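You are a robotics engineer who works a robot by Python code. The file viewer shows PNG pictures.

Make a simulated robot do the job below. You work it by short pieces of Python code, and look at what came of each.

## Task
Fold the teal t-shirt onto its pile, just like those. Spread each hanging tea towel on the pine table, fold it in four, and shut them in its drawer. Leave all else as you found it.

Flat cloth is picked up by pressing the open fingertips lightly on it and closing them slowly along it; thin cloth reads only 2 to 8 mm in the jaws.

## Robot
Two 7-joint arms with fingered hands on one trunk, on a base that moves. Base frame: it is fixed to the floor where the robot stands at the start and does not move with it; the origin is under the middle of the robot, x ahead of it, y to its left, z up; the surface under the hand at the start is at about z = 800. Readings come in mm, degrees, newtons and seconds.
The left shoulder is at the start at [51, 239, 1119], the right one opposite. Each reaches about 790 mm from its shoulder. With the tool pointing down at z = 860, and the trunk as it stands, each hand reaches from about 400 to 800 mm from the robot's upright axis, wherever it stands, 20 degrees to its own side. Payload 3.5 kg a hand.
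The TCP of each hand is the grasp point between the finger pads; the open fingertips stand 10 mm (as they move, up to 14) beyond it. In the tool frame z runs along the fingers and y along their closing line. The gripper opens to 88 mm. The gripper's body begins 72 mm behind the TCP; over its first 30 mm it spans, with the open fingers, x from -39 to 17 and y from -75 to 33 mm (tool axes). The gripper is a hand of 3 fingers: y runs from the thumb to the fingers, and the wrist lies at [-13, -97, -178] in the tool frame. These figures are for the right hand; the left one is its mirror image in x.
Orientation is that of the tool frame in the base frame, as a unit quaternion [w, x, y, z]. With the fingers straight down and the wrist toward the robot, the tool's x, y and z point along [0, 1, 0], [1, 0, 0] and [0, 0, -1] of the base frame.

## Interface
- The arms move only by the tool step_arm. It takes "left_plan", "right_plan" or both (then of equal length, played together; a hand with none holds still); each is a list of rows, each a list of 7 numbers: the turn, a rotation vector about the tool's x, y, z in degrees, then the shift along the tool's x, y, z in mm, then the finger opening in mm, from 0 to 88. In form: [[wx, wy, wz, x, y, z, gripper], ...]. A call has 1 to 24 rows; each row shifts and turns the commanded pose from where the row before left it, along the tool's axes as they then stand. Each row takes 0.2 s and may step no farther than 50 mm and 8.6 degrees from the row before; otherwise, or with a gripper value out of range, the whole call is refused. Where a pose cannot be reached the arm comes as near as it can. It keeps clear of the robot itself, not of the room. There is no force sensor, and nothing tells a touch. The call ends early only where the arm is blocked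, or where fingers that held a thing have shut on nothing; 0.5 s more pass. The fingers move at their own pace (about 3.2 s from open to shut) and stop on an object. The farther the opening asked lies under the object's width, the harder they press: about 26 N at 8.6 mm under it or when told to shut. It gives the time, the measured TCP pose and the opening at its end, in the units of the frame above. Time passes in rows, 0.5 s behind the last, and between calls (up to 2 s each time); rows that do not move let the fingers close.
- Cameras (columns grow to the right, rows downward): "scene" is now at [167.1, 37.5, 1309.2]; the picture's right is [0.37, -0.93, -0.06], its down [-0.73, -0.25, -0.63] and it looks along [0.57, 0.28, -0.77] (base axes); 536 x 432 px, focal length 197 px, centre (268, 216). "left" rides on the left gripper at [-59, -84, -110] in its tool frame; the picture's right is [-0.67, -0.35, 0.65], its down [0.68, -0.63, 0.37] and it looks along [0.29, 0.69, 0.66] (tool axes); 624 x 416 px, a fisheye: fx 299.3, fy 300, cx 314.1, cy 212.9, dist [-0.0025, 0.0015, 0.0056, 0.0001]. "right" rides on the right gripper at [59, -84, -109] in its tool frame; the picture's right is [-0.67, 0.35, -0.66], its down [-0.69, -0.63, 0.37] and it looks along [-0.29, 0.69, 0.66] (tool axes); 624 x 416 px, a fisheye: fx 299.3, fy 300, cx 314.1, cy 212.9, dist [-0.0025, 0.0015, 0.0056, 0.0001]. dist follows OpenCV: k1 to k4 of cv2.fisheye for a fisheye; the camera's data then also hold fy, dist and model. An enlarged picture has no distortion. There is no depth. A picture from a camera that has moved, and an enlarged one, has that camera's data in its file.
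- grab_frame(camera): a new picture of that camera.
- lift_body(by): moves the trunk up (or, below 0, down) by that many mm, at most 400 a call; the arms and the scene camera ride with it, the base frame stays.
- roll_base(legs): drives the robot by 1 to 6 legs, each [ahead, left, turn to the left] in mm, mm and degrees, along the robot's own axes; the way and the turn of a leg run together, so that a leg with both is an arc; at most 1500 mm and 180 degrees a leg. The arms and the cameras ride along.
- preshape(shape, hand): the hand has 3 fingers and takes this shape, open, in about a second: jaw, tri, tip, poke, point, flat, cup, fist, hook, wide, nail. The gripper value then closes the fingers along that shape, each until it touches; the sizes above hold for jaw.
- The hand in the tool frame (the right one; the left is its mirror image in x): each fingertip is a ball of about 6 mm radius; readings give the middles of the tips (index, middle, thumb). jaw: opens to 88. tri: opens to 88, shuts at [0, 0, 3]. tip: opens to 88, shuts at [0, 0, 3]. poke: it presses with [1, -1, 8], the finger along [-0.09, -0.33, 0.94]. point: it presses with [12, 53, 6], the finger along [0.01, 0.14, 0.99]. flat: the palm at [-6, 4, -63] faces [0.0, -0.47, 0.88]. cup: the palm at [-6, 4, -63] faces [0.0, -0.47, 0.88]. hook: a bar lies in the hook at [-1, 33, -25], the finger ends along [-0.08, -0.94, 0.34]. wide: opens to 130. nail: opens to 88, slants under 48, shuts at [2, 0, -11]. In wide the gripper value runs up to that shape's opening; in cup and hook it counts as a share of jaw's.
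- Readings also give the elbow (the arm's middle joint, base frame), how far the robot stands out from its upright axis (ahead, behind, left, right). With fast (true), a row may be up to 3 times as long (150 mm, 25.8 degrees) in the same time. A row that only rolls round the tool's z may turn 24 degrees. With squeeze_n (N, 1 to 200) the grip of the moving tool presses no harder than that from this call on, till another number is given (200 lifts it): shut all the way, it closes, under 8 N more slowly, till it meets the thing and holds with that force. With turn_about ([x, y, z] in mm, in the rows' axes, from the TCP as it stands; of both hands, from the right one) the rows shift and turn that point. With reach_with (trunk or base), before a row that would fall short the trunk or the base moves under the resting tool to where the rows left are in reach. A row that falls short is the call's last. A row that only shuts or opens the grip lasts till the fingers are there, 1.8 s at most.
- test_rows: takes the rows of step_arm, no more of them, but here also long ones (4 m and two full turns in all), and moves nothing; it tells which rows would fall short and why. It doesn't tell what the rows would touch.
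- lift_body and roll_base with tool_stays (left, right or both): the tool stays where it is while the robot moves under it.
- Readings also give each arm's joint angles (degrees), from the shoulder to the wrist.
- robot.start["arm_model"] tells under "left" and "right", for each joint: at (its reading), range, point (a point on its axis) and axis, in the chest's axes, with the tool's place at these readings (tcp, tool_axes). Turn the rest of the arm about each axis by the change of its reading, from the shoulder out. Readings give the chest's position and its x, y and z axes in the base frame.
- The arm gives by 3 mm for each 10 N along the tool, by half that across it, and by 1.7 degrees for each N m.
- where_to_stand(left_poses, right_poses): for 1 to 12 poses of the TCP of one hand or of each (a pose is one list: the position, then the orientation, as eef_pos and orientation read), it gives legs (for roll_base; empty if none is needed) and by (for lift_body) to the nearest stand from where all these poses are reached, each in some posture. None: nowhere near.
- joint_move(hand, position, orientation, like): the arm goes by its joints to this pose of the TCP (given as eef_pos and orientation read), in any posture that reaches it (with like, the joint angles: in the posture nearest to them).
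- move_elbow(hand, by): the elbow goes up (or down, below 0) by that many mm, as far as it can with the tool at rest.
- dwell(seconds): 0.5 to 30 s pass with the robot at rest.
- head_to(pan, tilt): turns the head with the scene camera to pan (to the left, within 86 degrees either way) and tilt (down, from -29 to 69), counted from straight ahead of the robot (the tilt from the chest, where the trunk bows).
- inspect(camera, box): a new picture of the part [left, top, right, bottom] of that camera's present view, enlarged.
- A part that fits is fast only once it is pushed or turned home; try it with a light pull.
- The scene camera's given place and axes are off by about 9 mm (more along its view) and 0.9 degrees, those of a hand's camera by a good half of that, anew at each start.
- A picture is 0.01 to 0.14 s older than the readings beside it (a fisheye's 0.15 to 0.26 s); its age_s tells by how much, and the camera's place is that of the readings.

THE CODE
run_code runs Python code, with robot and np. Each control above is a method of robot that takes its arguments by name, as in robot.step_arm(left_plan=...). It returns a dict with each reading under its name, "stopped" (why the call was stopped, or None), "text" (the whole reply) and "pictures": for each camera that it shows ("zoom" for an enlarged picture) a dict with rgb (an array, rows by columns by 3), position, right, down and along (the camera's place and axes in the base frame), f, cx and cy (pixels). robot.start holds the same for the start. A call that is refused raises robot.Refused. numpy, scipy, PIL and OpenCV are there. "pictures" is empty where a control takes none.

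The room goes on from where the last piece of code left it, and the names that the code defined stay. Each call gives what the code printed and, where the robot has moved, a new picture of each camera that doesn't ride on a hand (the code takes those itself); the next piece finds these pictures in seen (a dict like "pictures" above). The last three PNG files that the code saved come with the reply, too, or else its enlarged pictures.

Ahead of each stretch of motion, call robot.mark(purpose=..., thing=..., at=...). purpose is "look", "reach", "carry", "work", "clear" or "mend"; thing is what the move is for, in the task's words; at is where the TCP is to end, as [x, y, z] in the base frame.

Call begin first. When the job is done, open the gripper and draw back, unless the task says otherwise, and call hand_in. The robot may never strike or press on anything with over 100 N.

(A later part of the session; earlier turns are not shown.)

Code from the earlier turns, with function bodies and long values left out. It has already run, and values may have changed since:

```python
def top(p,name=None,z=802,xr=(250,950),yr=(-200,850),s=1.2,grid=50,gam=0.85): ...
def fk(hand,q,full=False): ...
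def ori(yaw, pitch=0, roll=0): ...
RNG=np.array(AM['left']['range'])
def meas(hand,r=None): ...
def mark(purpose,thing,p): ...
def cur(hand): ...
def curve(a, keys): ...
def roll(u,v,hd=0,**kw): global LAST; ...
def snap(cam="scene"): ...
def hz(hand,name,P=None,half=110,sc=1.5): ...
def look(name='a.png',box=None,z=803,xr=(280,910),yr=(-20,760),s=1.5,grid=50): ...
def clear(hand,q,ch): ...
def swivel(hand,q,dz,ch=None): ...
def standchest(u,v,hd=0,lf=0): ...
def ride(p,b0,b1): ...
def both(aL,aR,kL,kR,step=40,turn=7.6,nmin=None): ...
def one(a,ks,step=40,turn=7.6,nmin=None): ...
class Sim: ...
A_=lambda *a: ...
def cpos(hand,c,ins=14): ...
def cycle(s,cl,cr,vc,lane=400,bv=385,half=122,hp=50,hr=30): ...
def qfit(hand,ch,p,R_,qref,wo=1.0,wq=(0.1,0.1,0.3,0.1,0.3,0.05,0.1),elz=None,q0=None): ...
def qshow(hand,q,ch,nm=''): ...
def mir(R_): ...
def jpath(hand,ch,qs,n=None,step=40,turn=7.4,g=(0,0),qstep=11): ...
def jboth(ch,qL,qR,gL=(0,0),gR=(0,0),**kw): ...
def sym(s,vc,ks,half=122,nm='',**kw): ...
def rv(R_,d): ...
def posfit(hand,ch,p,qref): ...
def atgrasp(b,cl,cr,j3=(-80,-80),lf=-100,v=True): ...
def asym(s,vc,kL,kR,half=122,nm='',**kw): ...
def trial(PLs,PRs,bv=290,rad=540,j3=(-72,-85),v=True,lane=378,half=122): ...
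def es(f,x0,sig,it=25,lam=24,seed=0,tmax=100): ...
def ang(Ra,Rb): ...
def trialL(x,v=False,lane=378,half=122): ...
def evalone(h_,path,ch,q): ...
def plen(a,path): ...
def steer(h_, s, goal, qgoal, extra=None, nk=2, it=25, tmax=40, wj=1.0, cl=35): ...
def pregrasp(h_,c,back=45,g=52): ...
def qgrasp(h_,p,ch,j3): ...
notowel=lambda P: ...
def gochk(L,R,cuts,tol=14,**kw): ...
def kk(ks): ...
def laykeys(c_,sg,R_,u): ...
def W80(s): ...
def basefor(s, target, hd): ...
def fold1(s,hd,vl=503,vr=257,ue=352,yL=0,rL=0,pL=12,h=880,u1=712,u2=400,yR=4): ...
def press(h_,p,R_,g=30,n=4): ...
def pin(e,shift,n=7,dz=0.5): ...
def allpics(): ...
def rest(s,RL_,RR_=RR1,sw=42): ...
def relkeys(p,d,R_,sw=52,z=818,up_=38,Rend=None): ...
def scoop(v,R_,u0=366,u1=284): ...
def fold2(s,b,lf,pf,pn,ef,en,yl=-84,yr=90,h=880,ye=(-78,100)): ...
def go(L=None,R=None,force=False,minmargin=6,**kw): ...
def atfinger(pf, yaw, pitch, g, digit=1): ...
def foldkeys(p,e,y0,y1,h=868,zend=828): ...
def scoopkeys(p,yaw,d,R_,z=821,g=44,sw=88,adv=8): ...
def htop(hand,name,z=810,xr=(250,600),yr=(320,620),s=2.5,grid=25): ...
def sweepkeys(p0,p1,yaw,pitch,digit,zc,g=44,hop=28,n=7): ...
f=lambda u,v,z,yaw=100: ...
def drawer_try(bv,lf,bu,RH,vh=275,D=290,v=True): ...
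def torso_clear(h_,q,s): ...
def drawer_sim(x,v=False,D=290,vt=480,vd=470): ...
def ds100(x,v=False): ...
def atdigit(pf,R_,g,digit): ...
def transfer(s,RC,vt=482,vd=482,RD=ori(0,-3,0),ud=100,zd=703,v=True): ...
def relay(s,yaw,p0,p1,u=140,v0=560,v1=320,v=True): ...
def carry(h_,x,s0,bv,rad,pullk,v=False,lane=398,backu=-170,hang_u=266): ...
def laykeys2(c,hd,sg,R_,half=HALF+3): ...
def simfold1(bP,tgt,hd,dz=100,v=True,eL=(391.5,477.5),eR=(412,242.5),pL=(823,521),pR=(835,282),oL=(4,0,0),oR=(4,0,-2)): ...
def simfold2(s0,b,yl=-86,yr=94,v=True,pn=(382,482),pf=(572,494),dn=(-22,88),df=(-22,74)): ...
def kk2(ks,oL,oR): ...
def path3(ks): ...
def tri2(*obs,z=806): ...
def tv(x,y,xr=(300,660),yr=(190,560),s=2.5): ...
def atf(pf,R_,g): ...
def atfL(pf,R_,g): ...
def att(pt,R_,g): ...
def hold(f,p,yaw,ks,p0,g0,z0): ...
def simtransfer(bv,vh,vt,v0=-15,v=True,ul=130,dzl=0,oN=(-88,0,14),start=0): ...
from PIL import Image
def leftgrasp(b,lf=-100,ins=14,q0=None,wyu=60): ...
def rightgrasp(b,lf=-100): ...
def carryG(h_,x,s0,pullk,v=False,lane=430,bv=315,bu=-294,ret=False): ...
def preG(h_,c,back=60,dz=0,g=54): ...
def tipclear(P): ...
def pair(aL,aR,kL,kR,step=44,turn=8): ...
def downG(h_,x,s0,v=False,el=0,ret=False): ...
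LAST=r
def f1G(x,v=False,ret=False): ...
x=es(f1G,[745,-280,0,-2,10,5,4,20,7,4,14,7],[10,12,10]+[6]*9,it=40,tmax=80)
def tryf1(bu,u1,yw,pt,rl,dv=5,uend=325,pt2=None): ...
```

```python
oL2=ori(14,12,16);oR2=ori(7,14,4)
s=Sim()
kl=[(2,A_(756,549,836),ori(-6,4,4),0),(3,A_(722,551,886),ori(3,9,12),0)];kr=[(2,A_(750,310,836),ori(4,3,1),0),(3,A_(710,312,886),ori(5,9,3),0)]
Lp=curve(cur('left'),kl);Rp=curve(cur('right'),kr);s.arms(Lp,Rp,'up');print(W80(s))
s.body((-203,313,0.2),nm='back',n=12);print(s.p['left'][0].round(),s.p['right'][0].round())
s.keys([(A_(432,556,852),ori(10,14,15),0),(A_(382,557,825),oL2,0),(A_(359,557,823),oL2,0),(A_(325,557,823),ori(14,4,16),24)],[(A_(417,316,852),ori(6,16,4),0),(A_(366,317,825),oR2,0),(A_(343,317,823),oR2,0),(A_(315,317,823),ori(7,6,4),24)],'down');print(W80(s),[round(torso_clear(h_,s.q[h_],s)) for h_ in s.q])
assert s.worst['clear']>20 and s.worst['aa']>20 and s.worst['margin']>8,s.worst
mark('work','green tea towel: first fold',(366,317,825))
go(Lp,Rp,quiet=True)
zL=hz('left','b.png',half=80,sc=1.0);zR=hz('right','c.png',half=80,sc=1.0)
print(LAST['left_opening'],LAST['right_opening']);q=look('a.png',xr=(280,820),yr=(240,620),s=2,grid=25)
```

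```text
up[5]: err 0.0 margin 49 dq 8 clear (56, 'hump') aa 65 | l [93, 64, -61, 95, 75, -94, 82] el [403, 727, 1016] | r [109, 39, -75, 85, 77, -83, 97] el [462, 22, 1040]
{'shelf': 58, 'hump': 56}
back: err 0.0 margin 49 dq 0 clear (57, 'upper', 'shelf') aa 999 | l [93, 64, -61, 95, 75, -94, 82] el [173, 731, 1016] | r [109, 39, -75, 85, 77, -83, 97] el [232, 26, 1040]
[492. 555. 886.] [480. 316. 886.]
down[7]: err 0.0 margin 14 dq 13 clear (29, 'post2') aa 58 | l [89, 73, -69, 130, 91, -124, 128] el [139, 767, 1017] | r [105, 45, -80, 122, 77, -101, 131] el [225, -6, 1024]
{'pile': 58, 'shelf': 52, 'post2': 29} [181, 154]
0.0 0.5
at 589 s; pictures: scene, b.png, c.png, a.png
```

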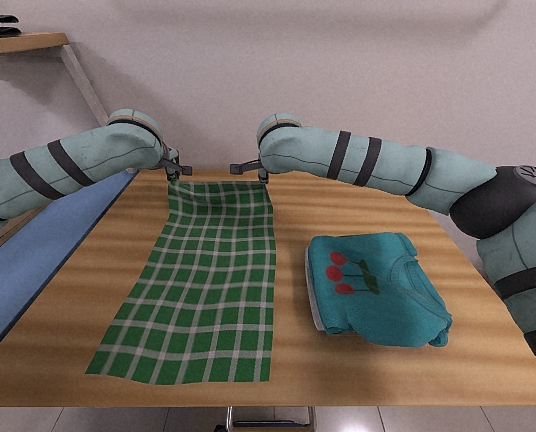

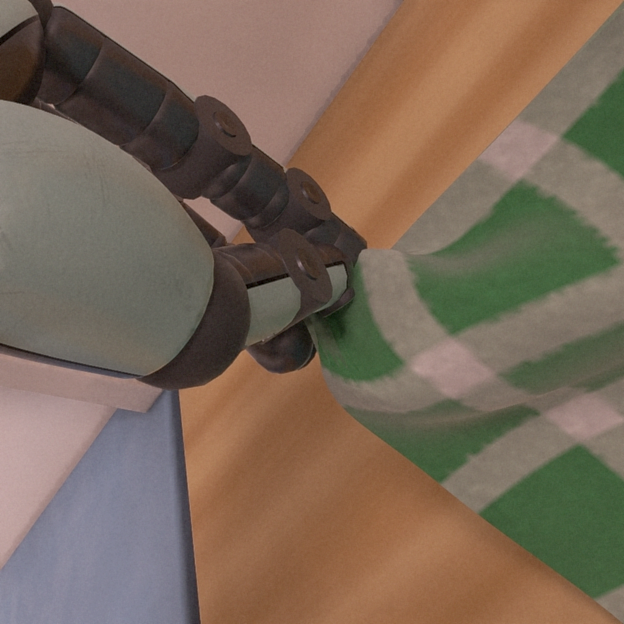

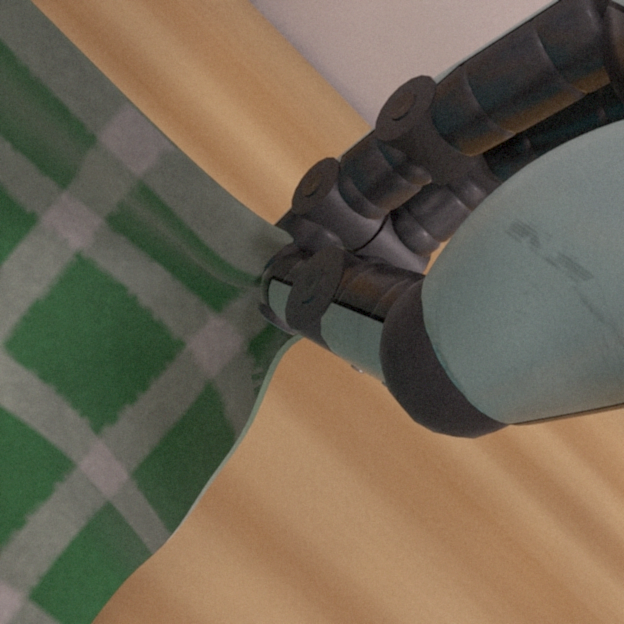

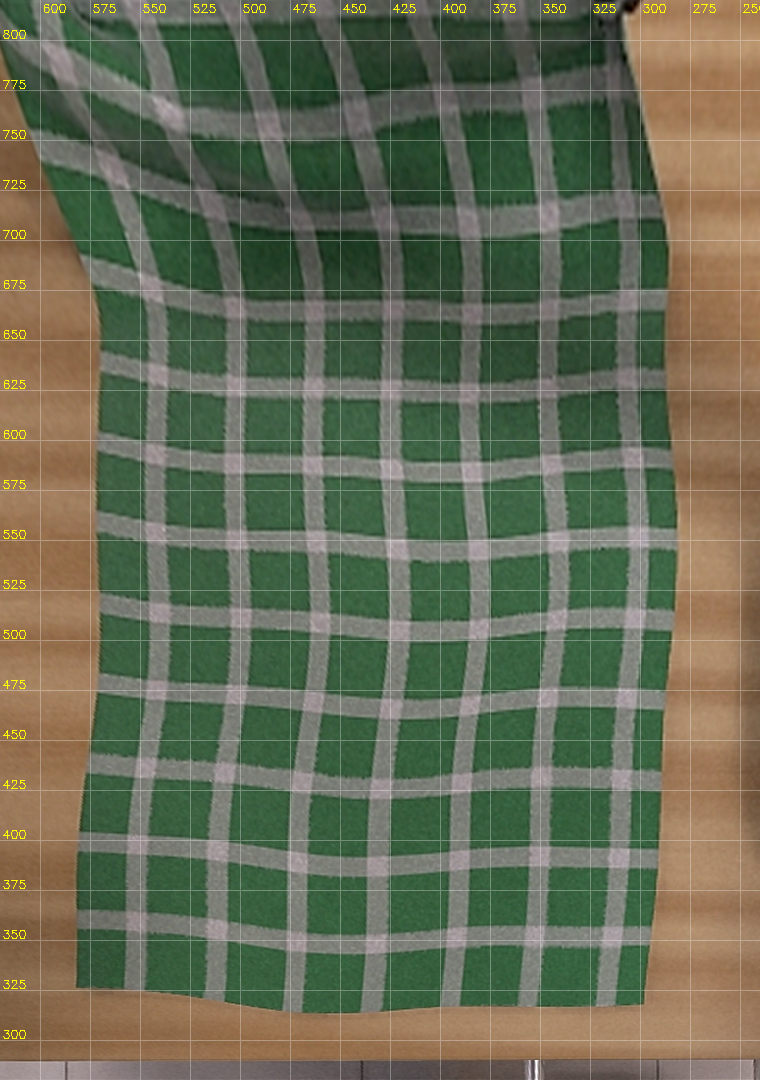

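```python
r=roll(-203,313,0.2)
q=look('a.png',xr=(280,700),yr=(240,620),s=2.3,grid=25)
zL=hz('left','b.png',half=110,sc=1.0);zR=hz('right','c.png',half=110,sc=1.0)
```

```text
t 590.7 stopped None | base [-208.  306.] 0.4 chest [-132.  310. 1002.] tilt 19.7
  left [490.1 554.  888.1] ypr [ 2.9  9.4 11.9] open 0.0 elbow [ 165.  728. 1013.] q [94, 64, -60, 95, 76, -94, 82] ('err', array([0., 0., 0.]))
  right [477.8 315.  887.2] ypr [5.  9.1 2.9] open 0.5 elbow [ 226.   24. 1038.] q [110, 40, -73, 85, 78, -84, 96] ('err', array([0., 0., 0.]))
at 591 s; pictures: scene, a.png, b.png, c.png
```

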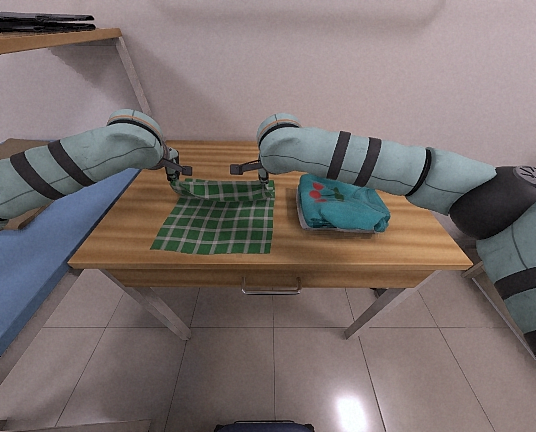

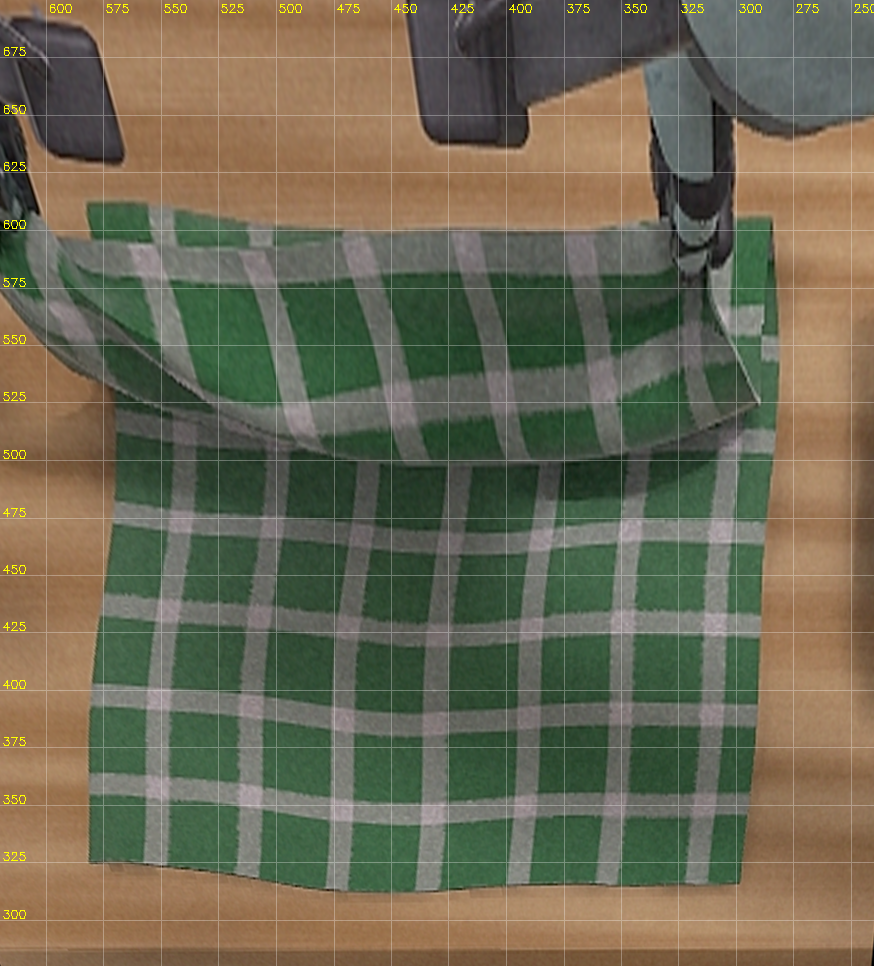

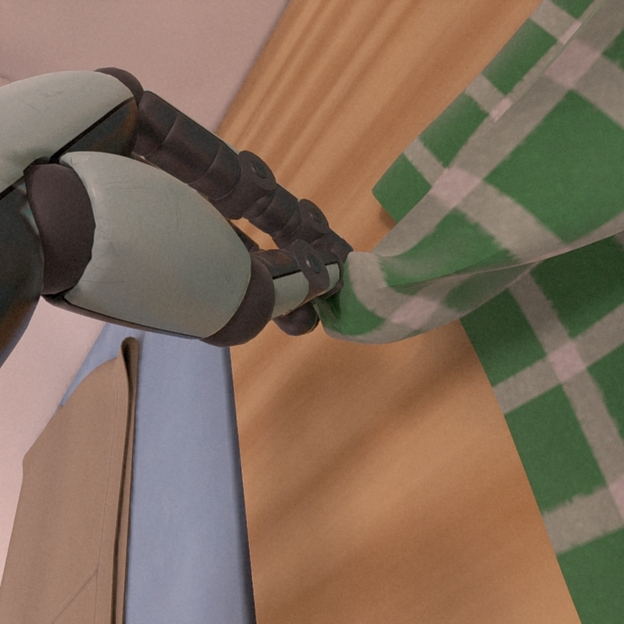

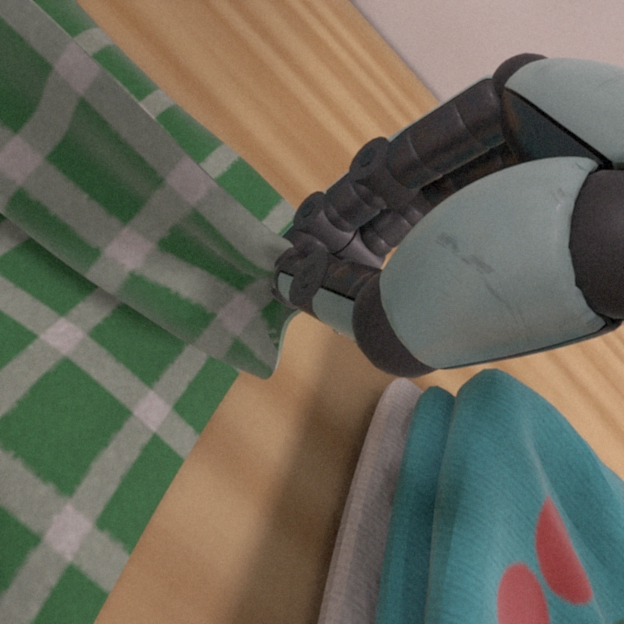

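```python
s=Sim()
kl=[(4,A_(474,555,886),ori(10,36,15),0),(3,A_(430,556,850),ori(13,33,17),0),(3,A_(396,557,826),ori(14,22,17),0)]
kr=[(4,A_(461,315,886),ori(6,37,3),0),(3,A_(416,316,850),ori(6,34,4),0),(3,A_(381,317,826),ori(7,24,4),0)]
Lp=curve(cur('left'),kl);Rp=curve(cur('right'),kr);s.arms(Lp,Rp,'down');print(W80(s),np.abs(np.array(s.e['Q']['left'])[:,5]).min())
assert s.worst['aa']>20
go(Lp,Rp)
q=look('a.png',xr=(280,700),yr=(240,620),s=2.3,grid=25,z=806)
zL=hz('left','b.png',half=110,sc=1.0);zR=hz('right','c.png',half=110,sc=1.0)
```

```text
down[10]: err 0.0 margin 23 dq 10 clear (42, 'post2') aa 51 | l [78, 64, -61, 121, 64, -125, 122] el [143, 745, 959] | r [96, 42, -78, 116, 51, -99, 126] el [220, -13, 978]
{'table': 52, 'pile': 50, 'post2': 42} 93.31280004909382
t 593.5 stopped None | base [-208.  306.] 0.4 chest [-131.  310. 1002.] tilt 19.7
  left [396.7 556.6 825.8] ypr [13.9 21.9 17.1] open 0.0 elbow [145. 747. 954.] q [79, 64, -60, 122, 66, -128, 123] ('err', array([ 0.7, -0.4, -0.2]))
  right [381.9 316.7 825.3] ypr [ 6.7 24.1  4.3] open 0.5 elbow [217. -14. 975.] q [96, 43, -77, 117, 51, -100, 126] ('err', array([ 0.9, -0.3, -0.7]))
  >> ["left joints allow a turn about the tool's z of: [320.0, -20.0]", "right joints allow a turn about the tool's z of: [70.0, -70.0]"]
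at 594 s; pictures: scene, a.png, b.png, c.png
```

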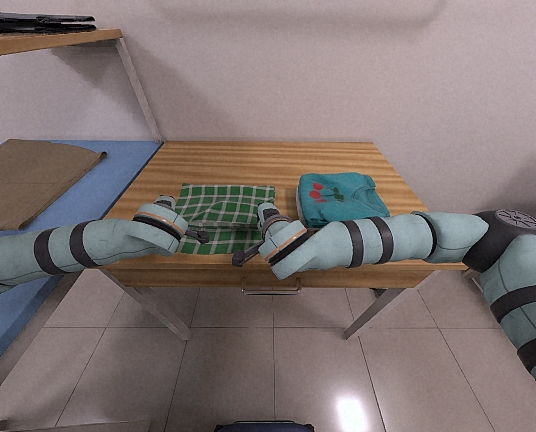

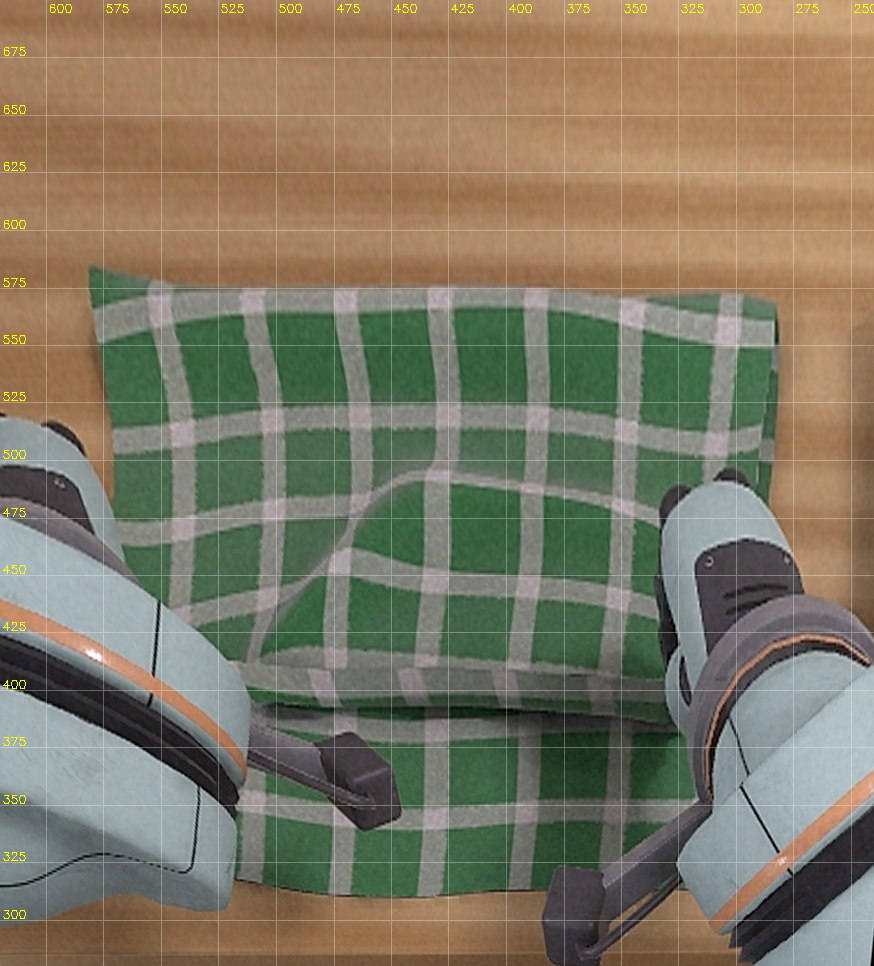

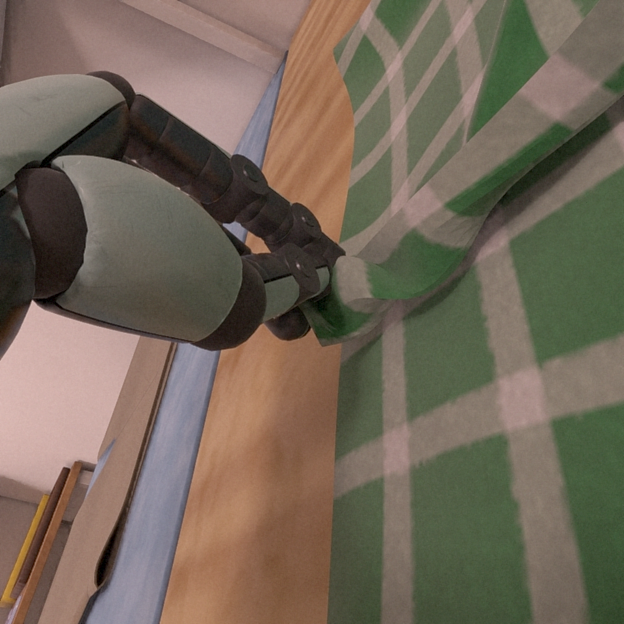

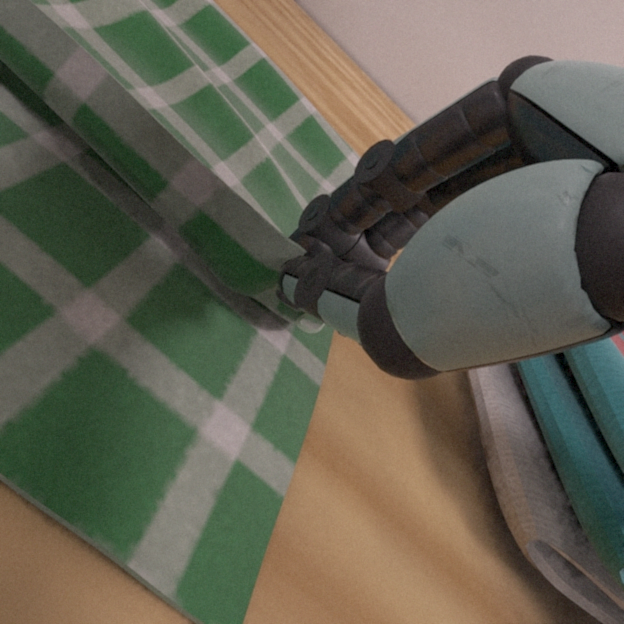

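```python
s=Sim()
kl=[(3,A_(373,558,824),ori(14,18,17),0),(5,A_(362,558,824),ori(14,14,17),24),(3,A_(343,558,822),ori(14,9,17),24)]
kr=[(3,A_(356,318,824),ori(7,20,4),0),(5,A_(345,318,823),ori(7,14,4),24),(3,A_(326,318,821),ori(7,9,4),24)]
Lp=curve(cur('left'),kl);Rp=curve(cur('right'),kr);s.arms(Lp,Rp,'down');print(W80(s))
assert s.worst['aa']>20
go(Lp[:3],Rp[:3],quiet=True)
mark('clear','green tea towel, folded once',Rp[-1][0])
go(Lp[3:],Rp[3:])
q=look('a.png',xr=(280,700),yr=(240,620),s=2.3,grid=25,z=806)
zL=hz('left','b.png',half=110,sc=1.0);zR=hz('right','c.png',half=110,sc=1.0)
```

```text
down[11]: err 0.0 margin 17 dq 3 clear (31, 'post2') aa 58 | l [79, 68, -58, 127, 84, -131, 126] el [133, 759, 975] | r [99, 42, -74, 119, 72, -105, 128] el [222, -8, 991]
{'table': 54, 'post2': 31}
t 596.9 stopped None | base [-208.  306.] 0.4 chest [-131.  310. 1002.] tilt 19.7
  left [343.8 557.7 821.1] ypr [13.9  8.7 17.2] open 22.3 elbow [135. 760. 972.] q [80, 68, -58, 128, 87, -134, 127] ('err', array([ 0.8, -0.3, -0.9]))
  right [327.3 317.2 820.3] ypr [6.8 9.2 4. ] open 22.8 elbow [219.  -9. 990.] q [99, 43, -74, 121, 73, -106, 128] ('err', array([ 1.3, -0.8, -0.7]))
  >> ["left joints allow a turn about the tool's z of: [160.0, -20.0]", "right joints allow a turn about the tool's z of: [30.0, -180.0]"]
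at 597 s; pictures: scene, a.png, b.png, c.png
```

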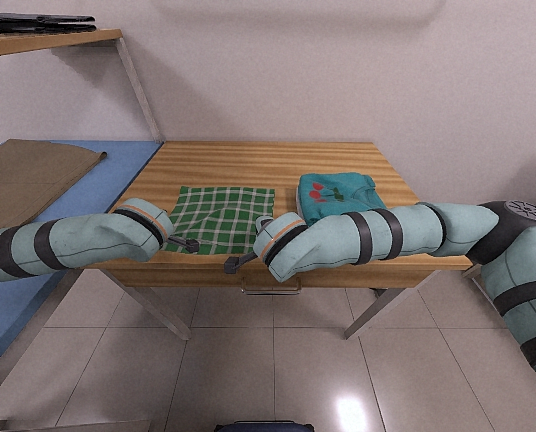

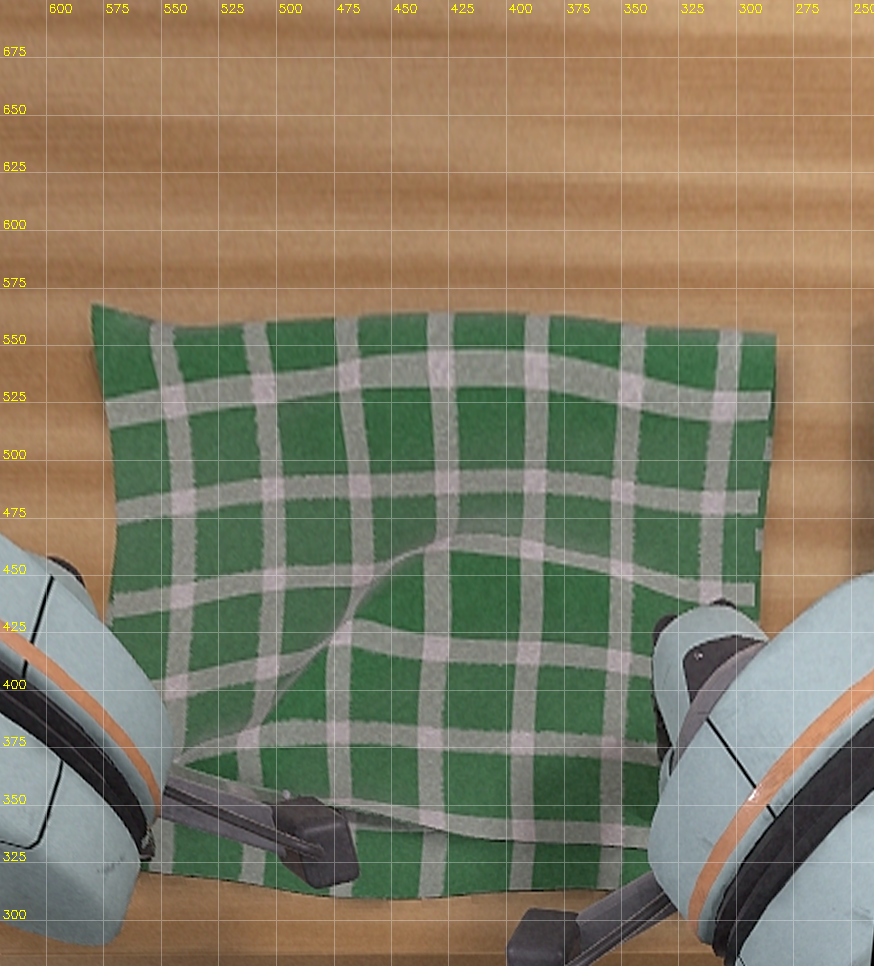

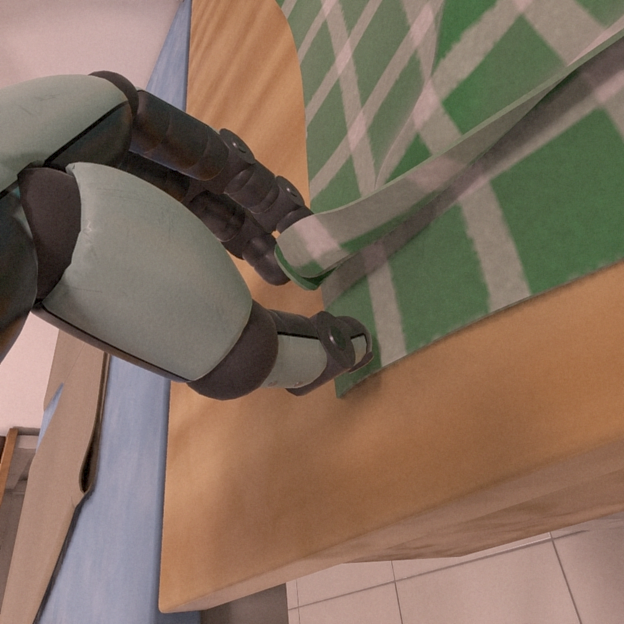

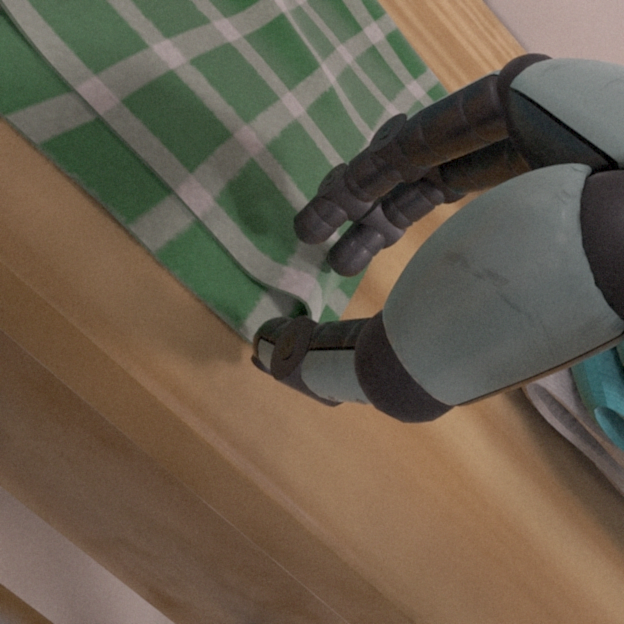

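```python
zL=hz('left','a.png',P=meas('left')[0]+[12,0,-3],half=45,sc=1.2);zR=hz('right','b.png',P=meas('right')[0]+[3,0,-12],half=55,sc=1.2)
pl=snap('left');pr=snap('right');kw=dict(z=806,xr=(290,470),yr=(440,620),s=3,grid=20,gam=.7);kw2=dict(kw,yr=(270,450))
Image.fromarray(np.hstack([top(pl,None,**kw),top(pr,None,**kw2)])).save('c.png');print(LAST['left_fingertips'])
```

```text
[[-5.2, 17.8, 4.3], [10.2, 18.5, 3.5], [-0.3, -18.1, 3.2]]
at 597 s; pictures: a.png, b.png, c.png
```

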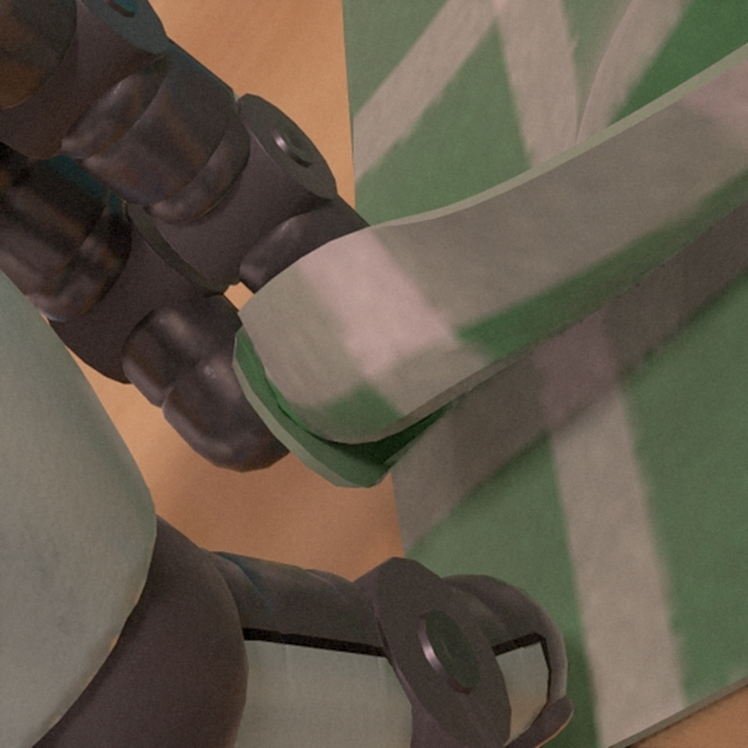

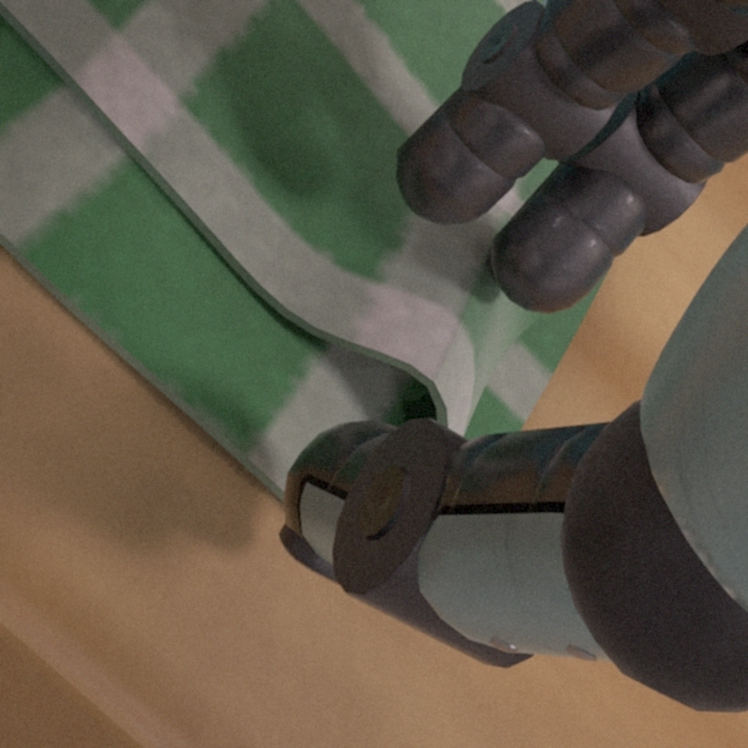

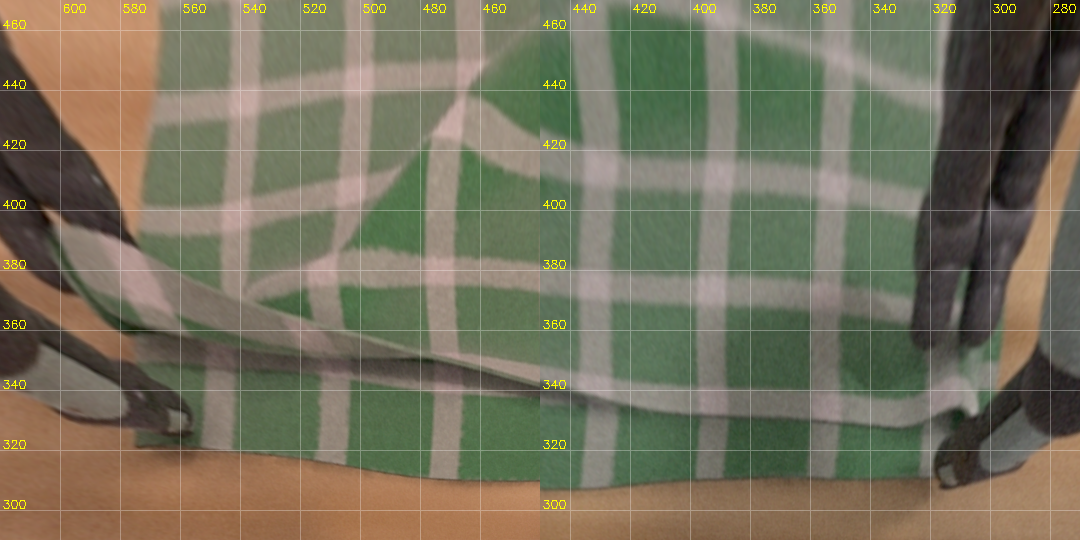

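```python
s=Sim()
kl=[(5,A_(319,560,818),ori(14,-2,17),28)]
kr=[(5,A_(305,316,816.5),ori(7,-1,2),24)]
Lp=curve(cur('left'),kl);Rp=curve(cur('right'),kr);s.arms(Lp,Rp,'sweep');print(W80(s))
assert s.worst['aa']>20
mark('work','green tea towel: smooth the corners of the first fold',Rp[-1][0])
go(Lp,Rp)
zL=hz('left','a.png',P=meas('left')[0]+[12,0,-3],half=70,sc=1.1);zR=hz('right','b.png',P=meas('right')[0]+[12,0,-5],half=70,sc=1.1)
pl=snap('left');pr=snap('right');kw=dict(z=806,xr=(290,470),yr=(440,620),s=3,grid=20,gam=.7);kw2=dict(kw,yr=(270,450))
Image.fromarray(np.hstack([top(pl,None,**kw),top(pr,None,**kw2)])).save('c.png');print(LAST['left_fingertips'])
```

```text
sweep[5]: err 0.0 margin 17 dq 3 clear (26, 'post2') aa 58 | l [80, 70, -56, 126, 97, -130, 123] el [129, 764, 985] | r [101, 41, -74, 117, 86, -107, 126] el [225, -1, 1002]
{'post2': 26}
t 598.8 stopped None | base [-208.  306.] 0.4 chest [-131.  310. 1002.] tilt 19.7
  left [320.2 559.7 817.4] ypr [13.8 -2.1 17.2] open 25.0 elbow [131. 765. 985.] q [82, 70, -57, 126, 100, -132, 124] ('err', array([ 1.2, -0.3, -0.6]))
  right [306.9 315.7 815.6] ypr [ 7.1 -0.9  1.9] open 22.8 elbow [ 222.   -1. 1003.] q [102, 43, -73, 118, 87, -107, 126] ('err', array([ 1.9, -0.3, -0.9]))
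  >> ["left joints allow a turn about the tool's z of: [140.0, -30.0]", "right joints allow a turn about the tool's z of: [70.0, -150.0]"]
[[-5.8, 19.3, 3.3], [10.1, 19.7, 3.4], [0.2, -20.4, 2.8]]
at 599 s; pictures: scene, a.png, b.png, c.png
```

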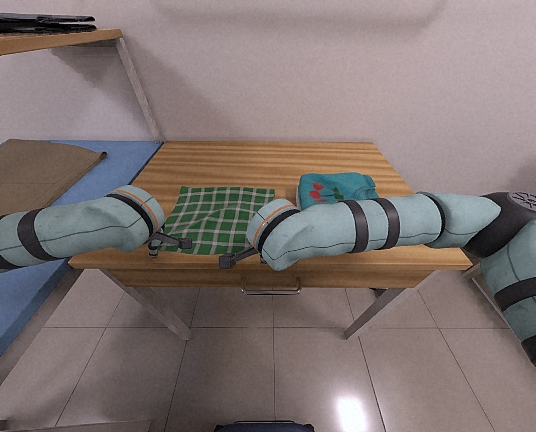

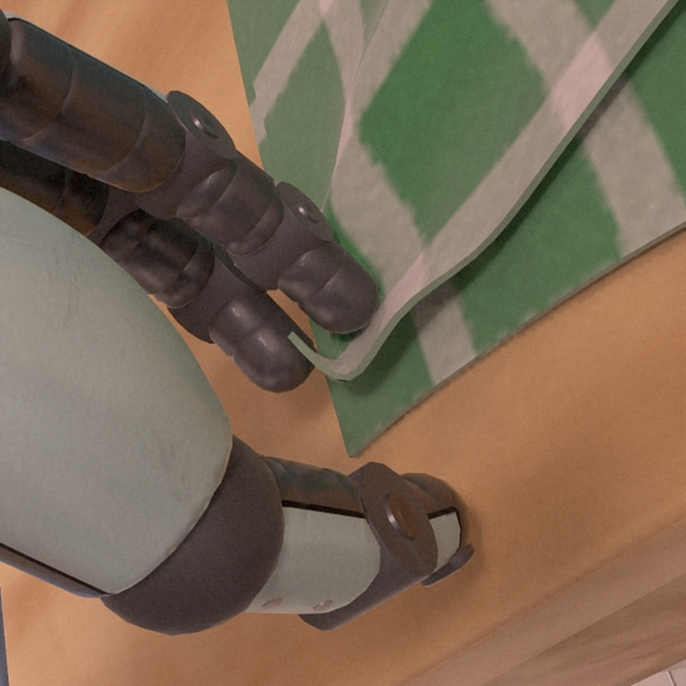

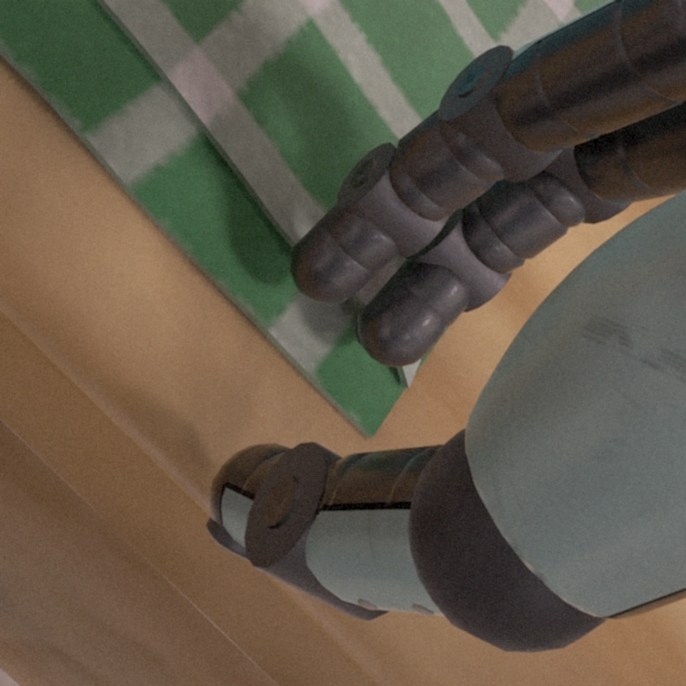

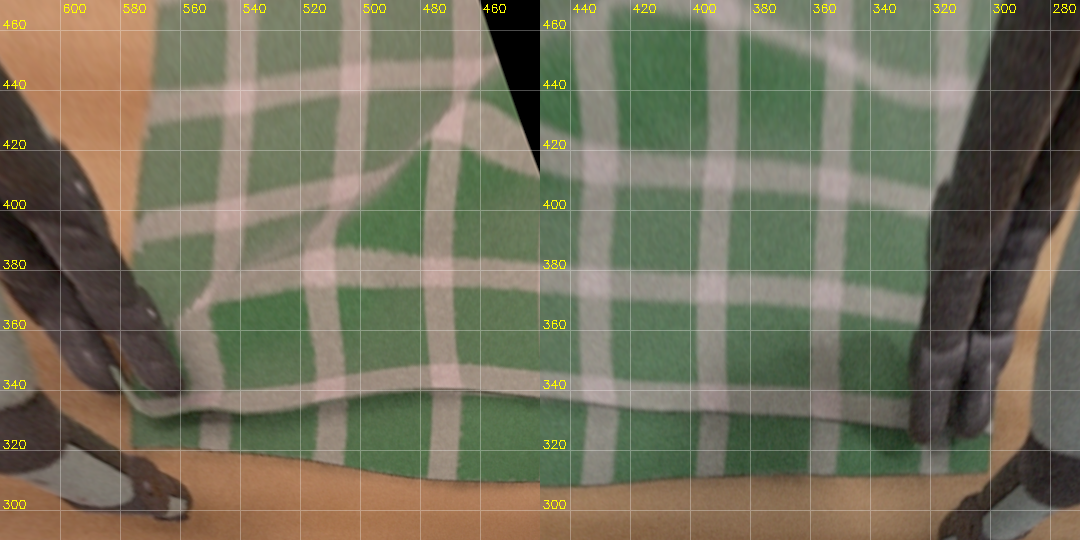

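```python
def simf2G(b,v=False,kl0=None,kr0=None):
    s=Sim(v=v);out={}
    def k(kl,kr,nm,**kw):
        out[nm]=s.keys(kl,kr,nm,**kw)
        if v: print('      ',W80(s),'j6',[np.abs(np.array(Q)[:,5]).min().round() for Q in s.e['Q'].values()])
    k(kl0 or [(A_(310,561,822),ori(13,-3,16),28),(A_(345,552,868),ori(6,0,10),30),(A_(430,520,885),ori(-22,0,2),34)],kr0 or [(A_(304,314,826),ori(9,-1,2),26),(A_(315,300,868),ori(30,0,0),30),(A_(330,290,885),ori(52,0,0),34)],'rise')
    s.body(b,nm='roll')
    k([(A_(510,380,875),ori(-70,0,0),36),att((512,332,826),ori(-87,-3.3,0),38)],[(A_(352,312,868),ori(80,2,0),38),atf((355,343,824),ori(93,3.3,0),39)],'hover')
    k([att((512,332,807),ori(-87,-3.3,0),38),att((512,332,806.5),ori(-87,-4,0),0)],[atf((355,343,807),ori(93,3.3,0),39),atf((355,343,806.5),ori(93,4,0),0)],'pinch')
    k([(A_(512,370,872),ori(-87,0,0),0),(A_(514,470,872),ori(-87,3,0),0),(A_(516,535,828),ori(-87,3,0),0),(A_(516,585,824),ori(-87,0,0),24)],[(A_(356,380,872),ori(93,0,0),0),(A_(358,478,872),ori(93,-3,0),0),(A_(360,540,828),ori(93,-3,0),0),(A_(360,590,820),ori(93,6,0),36)],'fold')
    print(b,{k_:round(x) for k_,x in s.worst.items()});return s,out
for b in [(-160,306,0),(-160,340,0),(-130,340,0),(-190,340,0),(-150,330,5)]: simf2G(b)
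simf2G((-150,335,0),True);
```

```text
(-160, 306, 0) {'err': 0, 'margin': 16, 'dq': 13, 'clear': 14, 'aa': 61}
(-160, 340, 0) {'err': 0, 'margin': 16, 'dq': 13, 'clear': 14, 'aa': 64}
(-130, 340, 0) {'err': 0, 'margin': 16, 'dq': 13, 'clear': 14, 'aa': 64}
(-190, 340, 0) {'err': 10, 'margin': 1, 'dq': 21, 'clear': 14, 'aa': 45}
(-150, 330, 5) {'err': 0, 'margin': 16, 'dq': 15, 'clear': 14, 'aa': 64}
rise[8]: err 0.0 margin 16 dq 13 clear (14, 'post2') aa 64 | l [76, 61, -32, 100, 94, -96, 53] el [146, 742, 955] | r [94, 52, -55, 111, 98, -84, 53] el [202, -62, 996]
       {'post2': 14} j6 [np.float64(96.0), np.float64(84.0)]
roll: err 0.0 margin 33 dq 0 clear (46, 'upper', 'post2') aa 999 | l [76, 61, -32, 100, 94, -96, 53] el [207, 768, 955] | r [94, 52, -55, 111, 98, -84, 53] el [257, -36, 996]
hover[10]: err 0.0 margin 30 dq 10 clear (36, 'hump') aa 74 | l [95, 19, -36, 47, 109, -99, -18] el [283, 544, 953] | r [80, 47, -48, 104, 117, -82, -2] el [246, -35, 926]
       {'pile': 37, 'hump': 36} j6 [np.float64(95.0), np.float64(80.0)]
pinch[2]: err 0.0 margin 40 dq 3 clear (22, 'hump') aa 73 | l [92, 21, -36, 50, 109, -99, -18] el [281, 560, 939] | r [79, 43, -49, 103, 113, -80, -2] el [248, -21, 913]
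       {'table': 54, 'pile': 24, 'hump': 22} j6 [np.float64(97.0), np.float64(80.0)]
fold[9]: err 0.0 margin 25 dq 8 clear (39, 'hump') aa 73 | l [80, 47, -23, 53, 130, -118, -30] el [245, 707, 935] | r [100, 2, -55, 57, 104, -71, -6] el [259, 217, 949]
       {'hump': 39} j6 [np.float64(104.0), np.float64(71.0)]
(-150, 335, 0) {'err': 0, 'margin': 16, 'dq': 13, 'clear': 14, 'aa': 64}
at 599 s; pictures: none, as the robot has not moved
```

```python
kl0=[(A_(315,561,828),ori(14,-3,17),28),(A_(365,550,868),ori(10,0,15),30),(A_(445,505,885),ori(-25,0,4),34)]
s,out=simf2G((-150,335,0),True,kl0=kl0)
Lr,Rr_=out['rise']
mark('clear','green tea towel, folded once',Rr_[-1][0])
go(Lr,Rr_,quiet=True)
q0_=look('a.png',xr=(280,620),yr=(260,620),s=2.5,z=806,grid=25)
mark('reach','green tea towel: right edge',(355,318,810))
r=roll(-150,335,0)
q1_=look('b.png',xr=(280,620),yr=(260,620),s=2.5,z=806,grid=25)
pr=htop('right','c.png',z=806,xr=(280,620),yr=(260,620),s=2.5,grid=25)
```

```text
rise[9]: err 0.0 margin 17 dq 14 clear (25, 'post2') aa 63 | l [78, 57, -32, 96, 92, -98, 49] el [161, 722, 949] | r [94, 52, -55, 111, 98, -84, 53] el [202, -62, 996]
       {'post2': 25} j6 [np.float64(98.0), np.float64(84.0)]
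roll: err 0.0 margin 33 dq 0 clear (60, 'upper', 'post2') aa 999 | l [78, 57, -32, 96, 92, -98, 49] el [222, 749, 949] | r [94, 52, -55, 111, 98, -84, 53] el [257, -36, 996]
hover[9]: err 0.0 margin 30 dq 10 clear (36, 'hump') aa 74 | l [95, 18, -35, 47, 109, -100, -18] el [283, 543, 952] | r [80, 47, -48, 104, 117, -82, -2] el [246, -35, 926]
       {'pile': 37, 'hump': 36} j6 [np.float64(96.0), np.float64(80.0)]
pinch[2]: err 0.0 margin 40 dq 3 clear (22, 'hump') aa 73 | l [91, 20, -35, 50, 108, -100, -18] el [281, 559, 937] | r [79, 43, -49, 103, 113, -80, -2] el [248, -21, 913]
       {'table': 54, 'pile': 24, 'hump': 22} j6 [np.float64(98.0), np.float64(80.0)]
fold[9]: err 0.0 margin 25 dq 8 clear (38, 'hump') aa 73 | l [80, 46, -22, 53, 129, -119, -29] el [245, 706, 934] | r [100, 2, -55, 57, 104, -71, -6] el [259, 217, 949]
       {'hump': 38} j6 [np.float64(105.0), np.float64(71.0)]
(-150, 335, 0) {'err': 0, 'margin': 17, 'dq': 14, 'clear': 22, 'aa': 63}
t 602.8 stopped None | base [-147.  336.] -0.1 chest [ -73.  338. 1003.] tilt 19.7
  left [505.1 528.7 885.1] ypr [-25.3  -0.1   3.8] open 30.7 elbow [223. 751. 948.] q [79, 56, -32, 96, 92, -99, 50] ('err', array([0., 0., 0.]))
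  right [389.  314.7 884.8] ypr [51.7  0.2  0.2] open 31.7 elbow [253. -36. 996.] q [94, 53, -54, 112, 100, -84, 52] ('err', array([0., 0., 0.]))
at 603 s; pictures: scene, a.png, b.png, c.png
```

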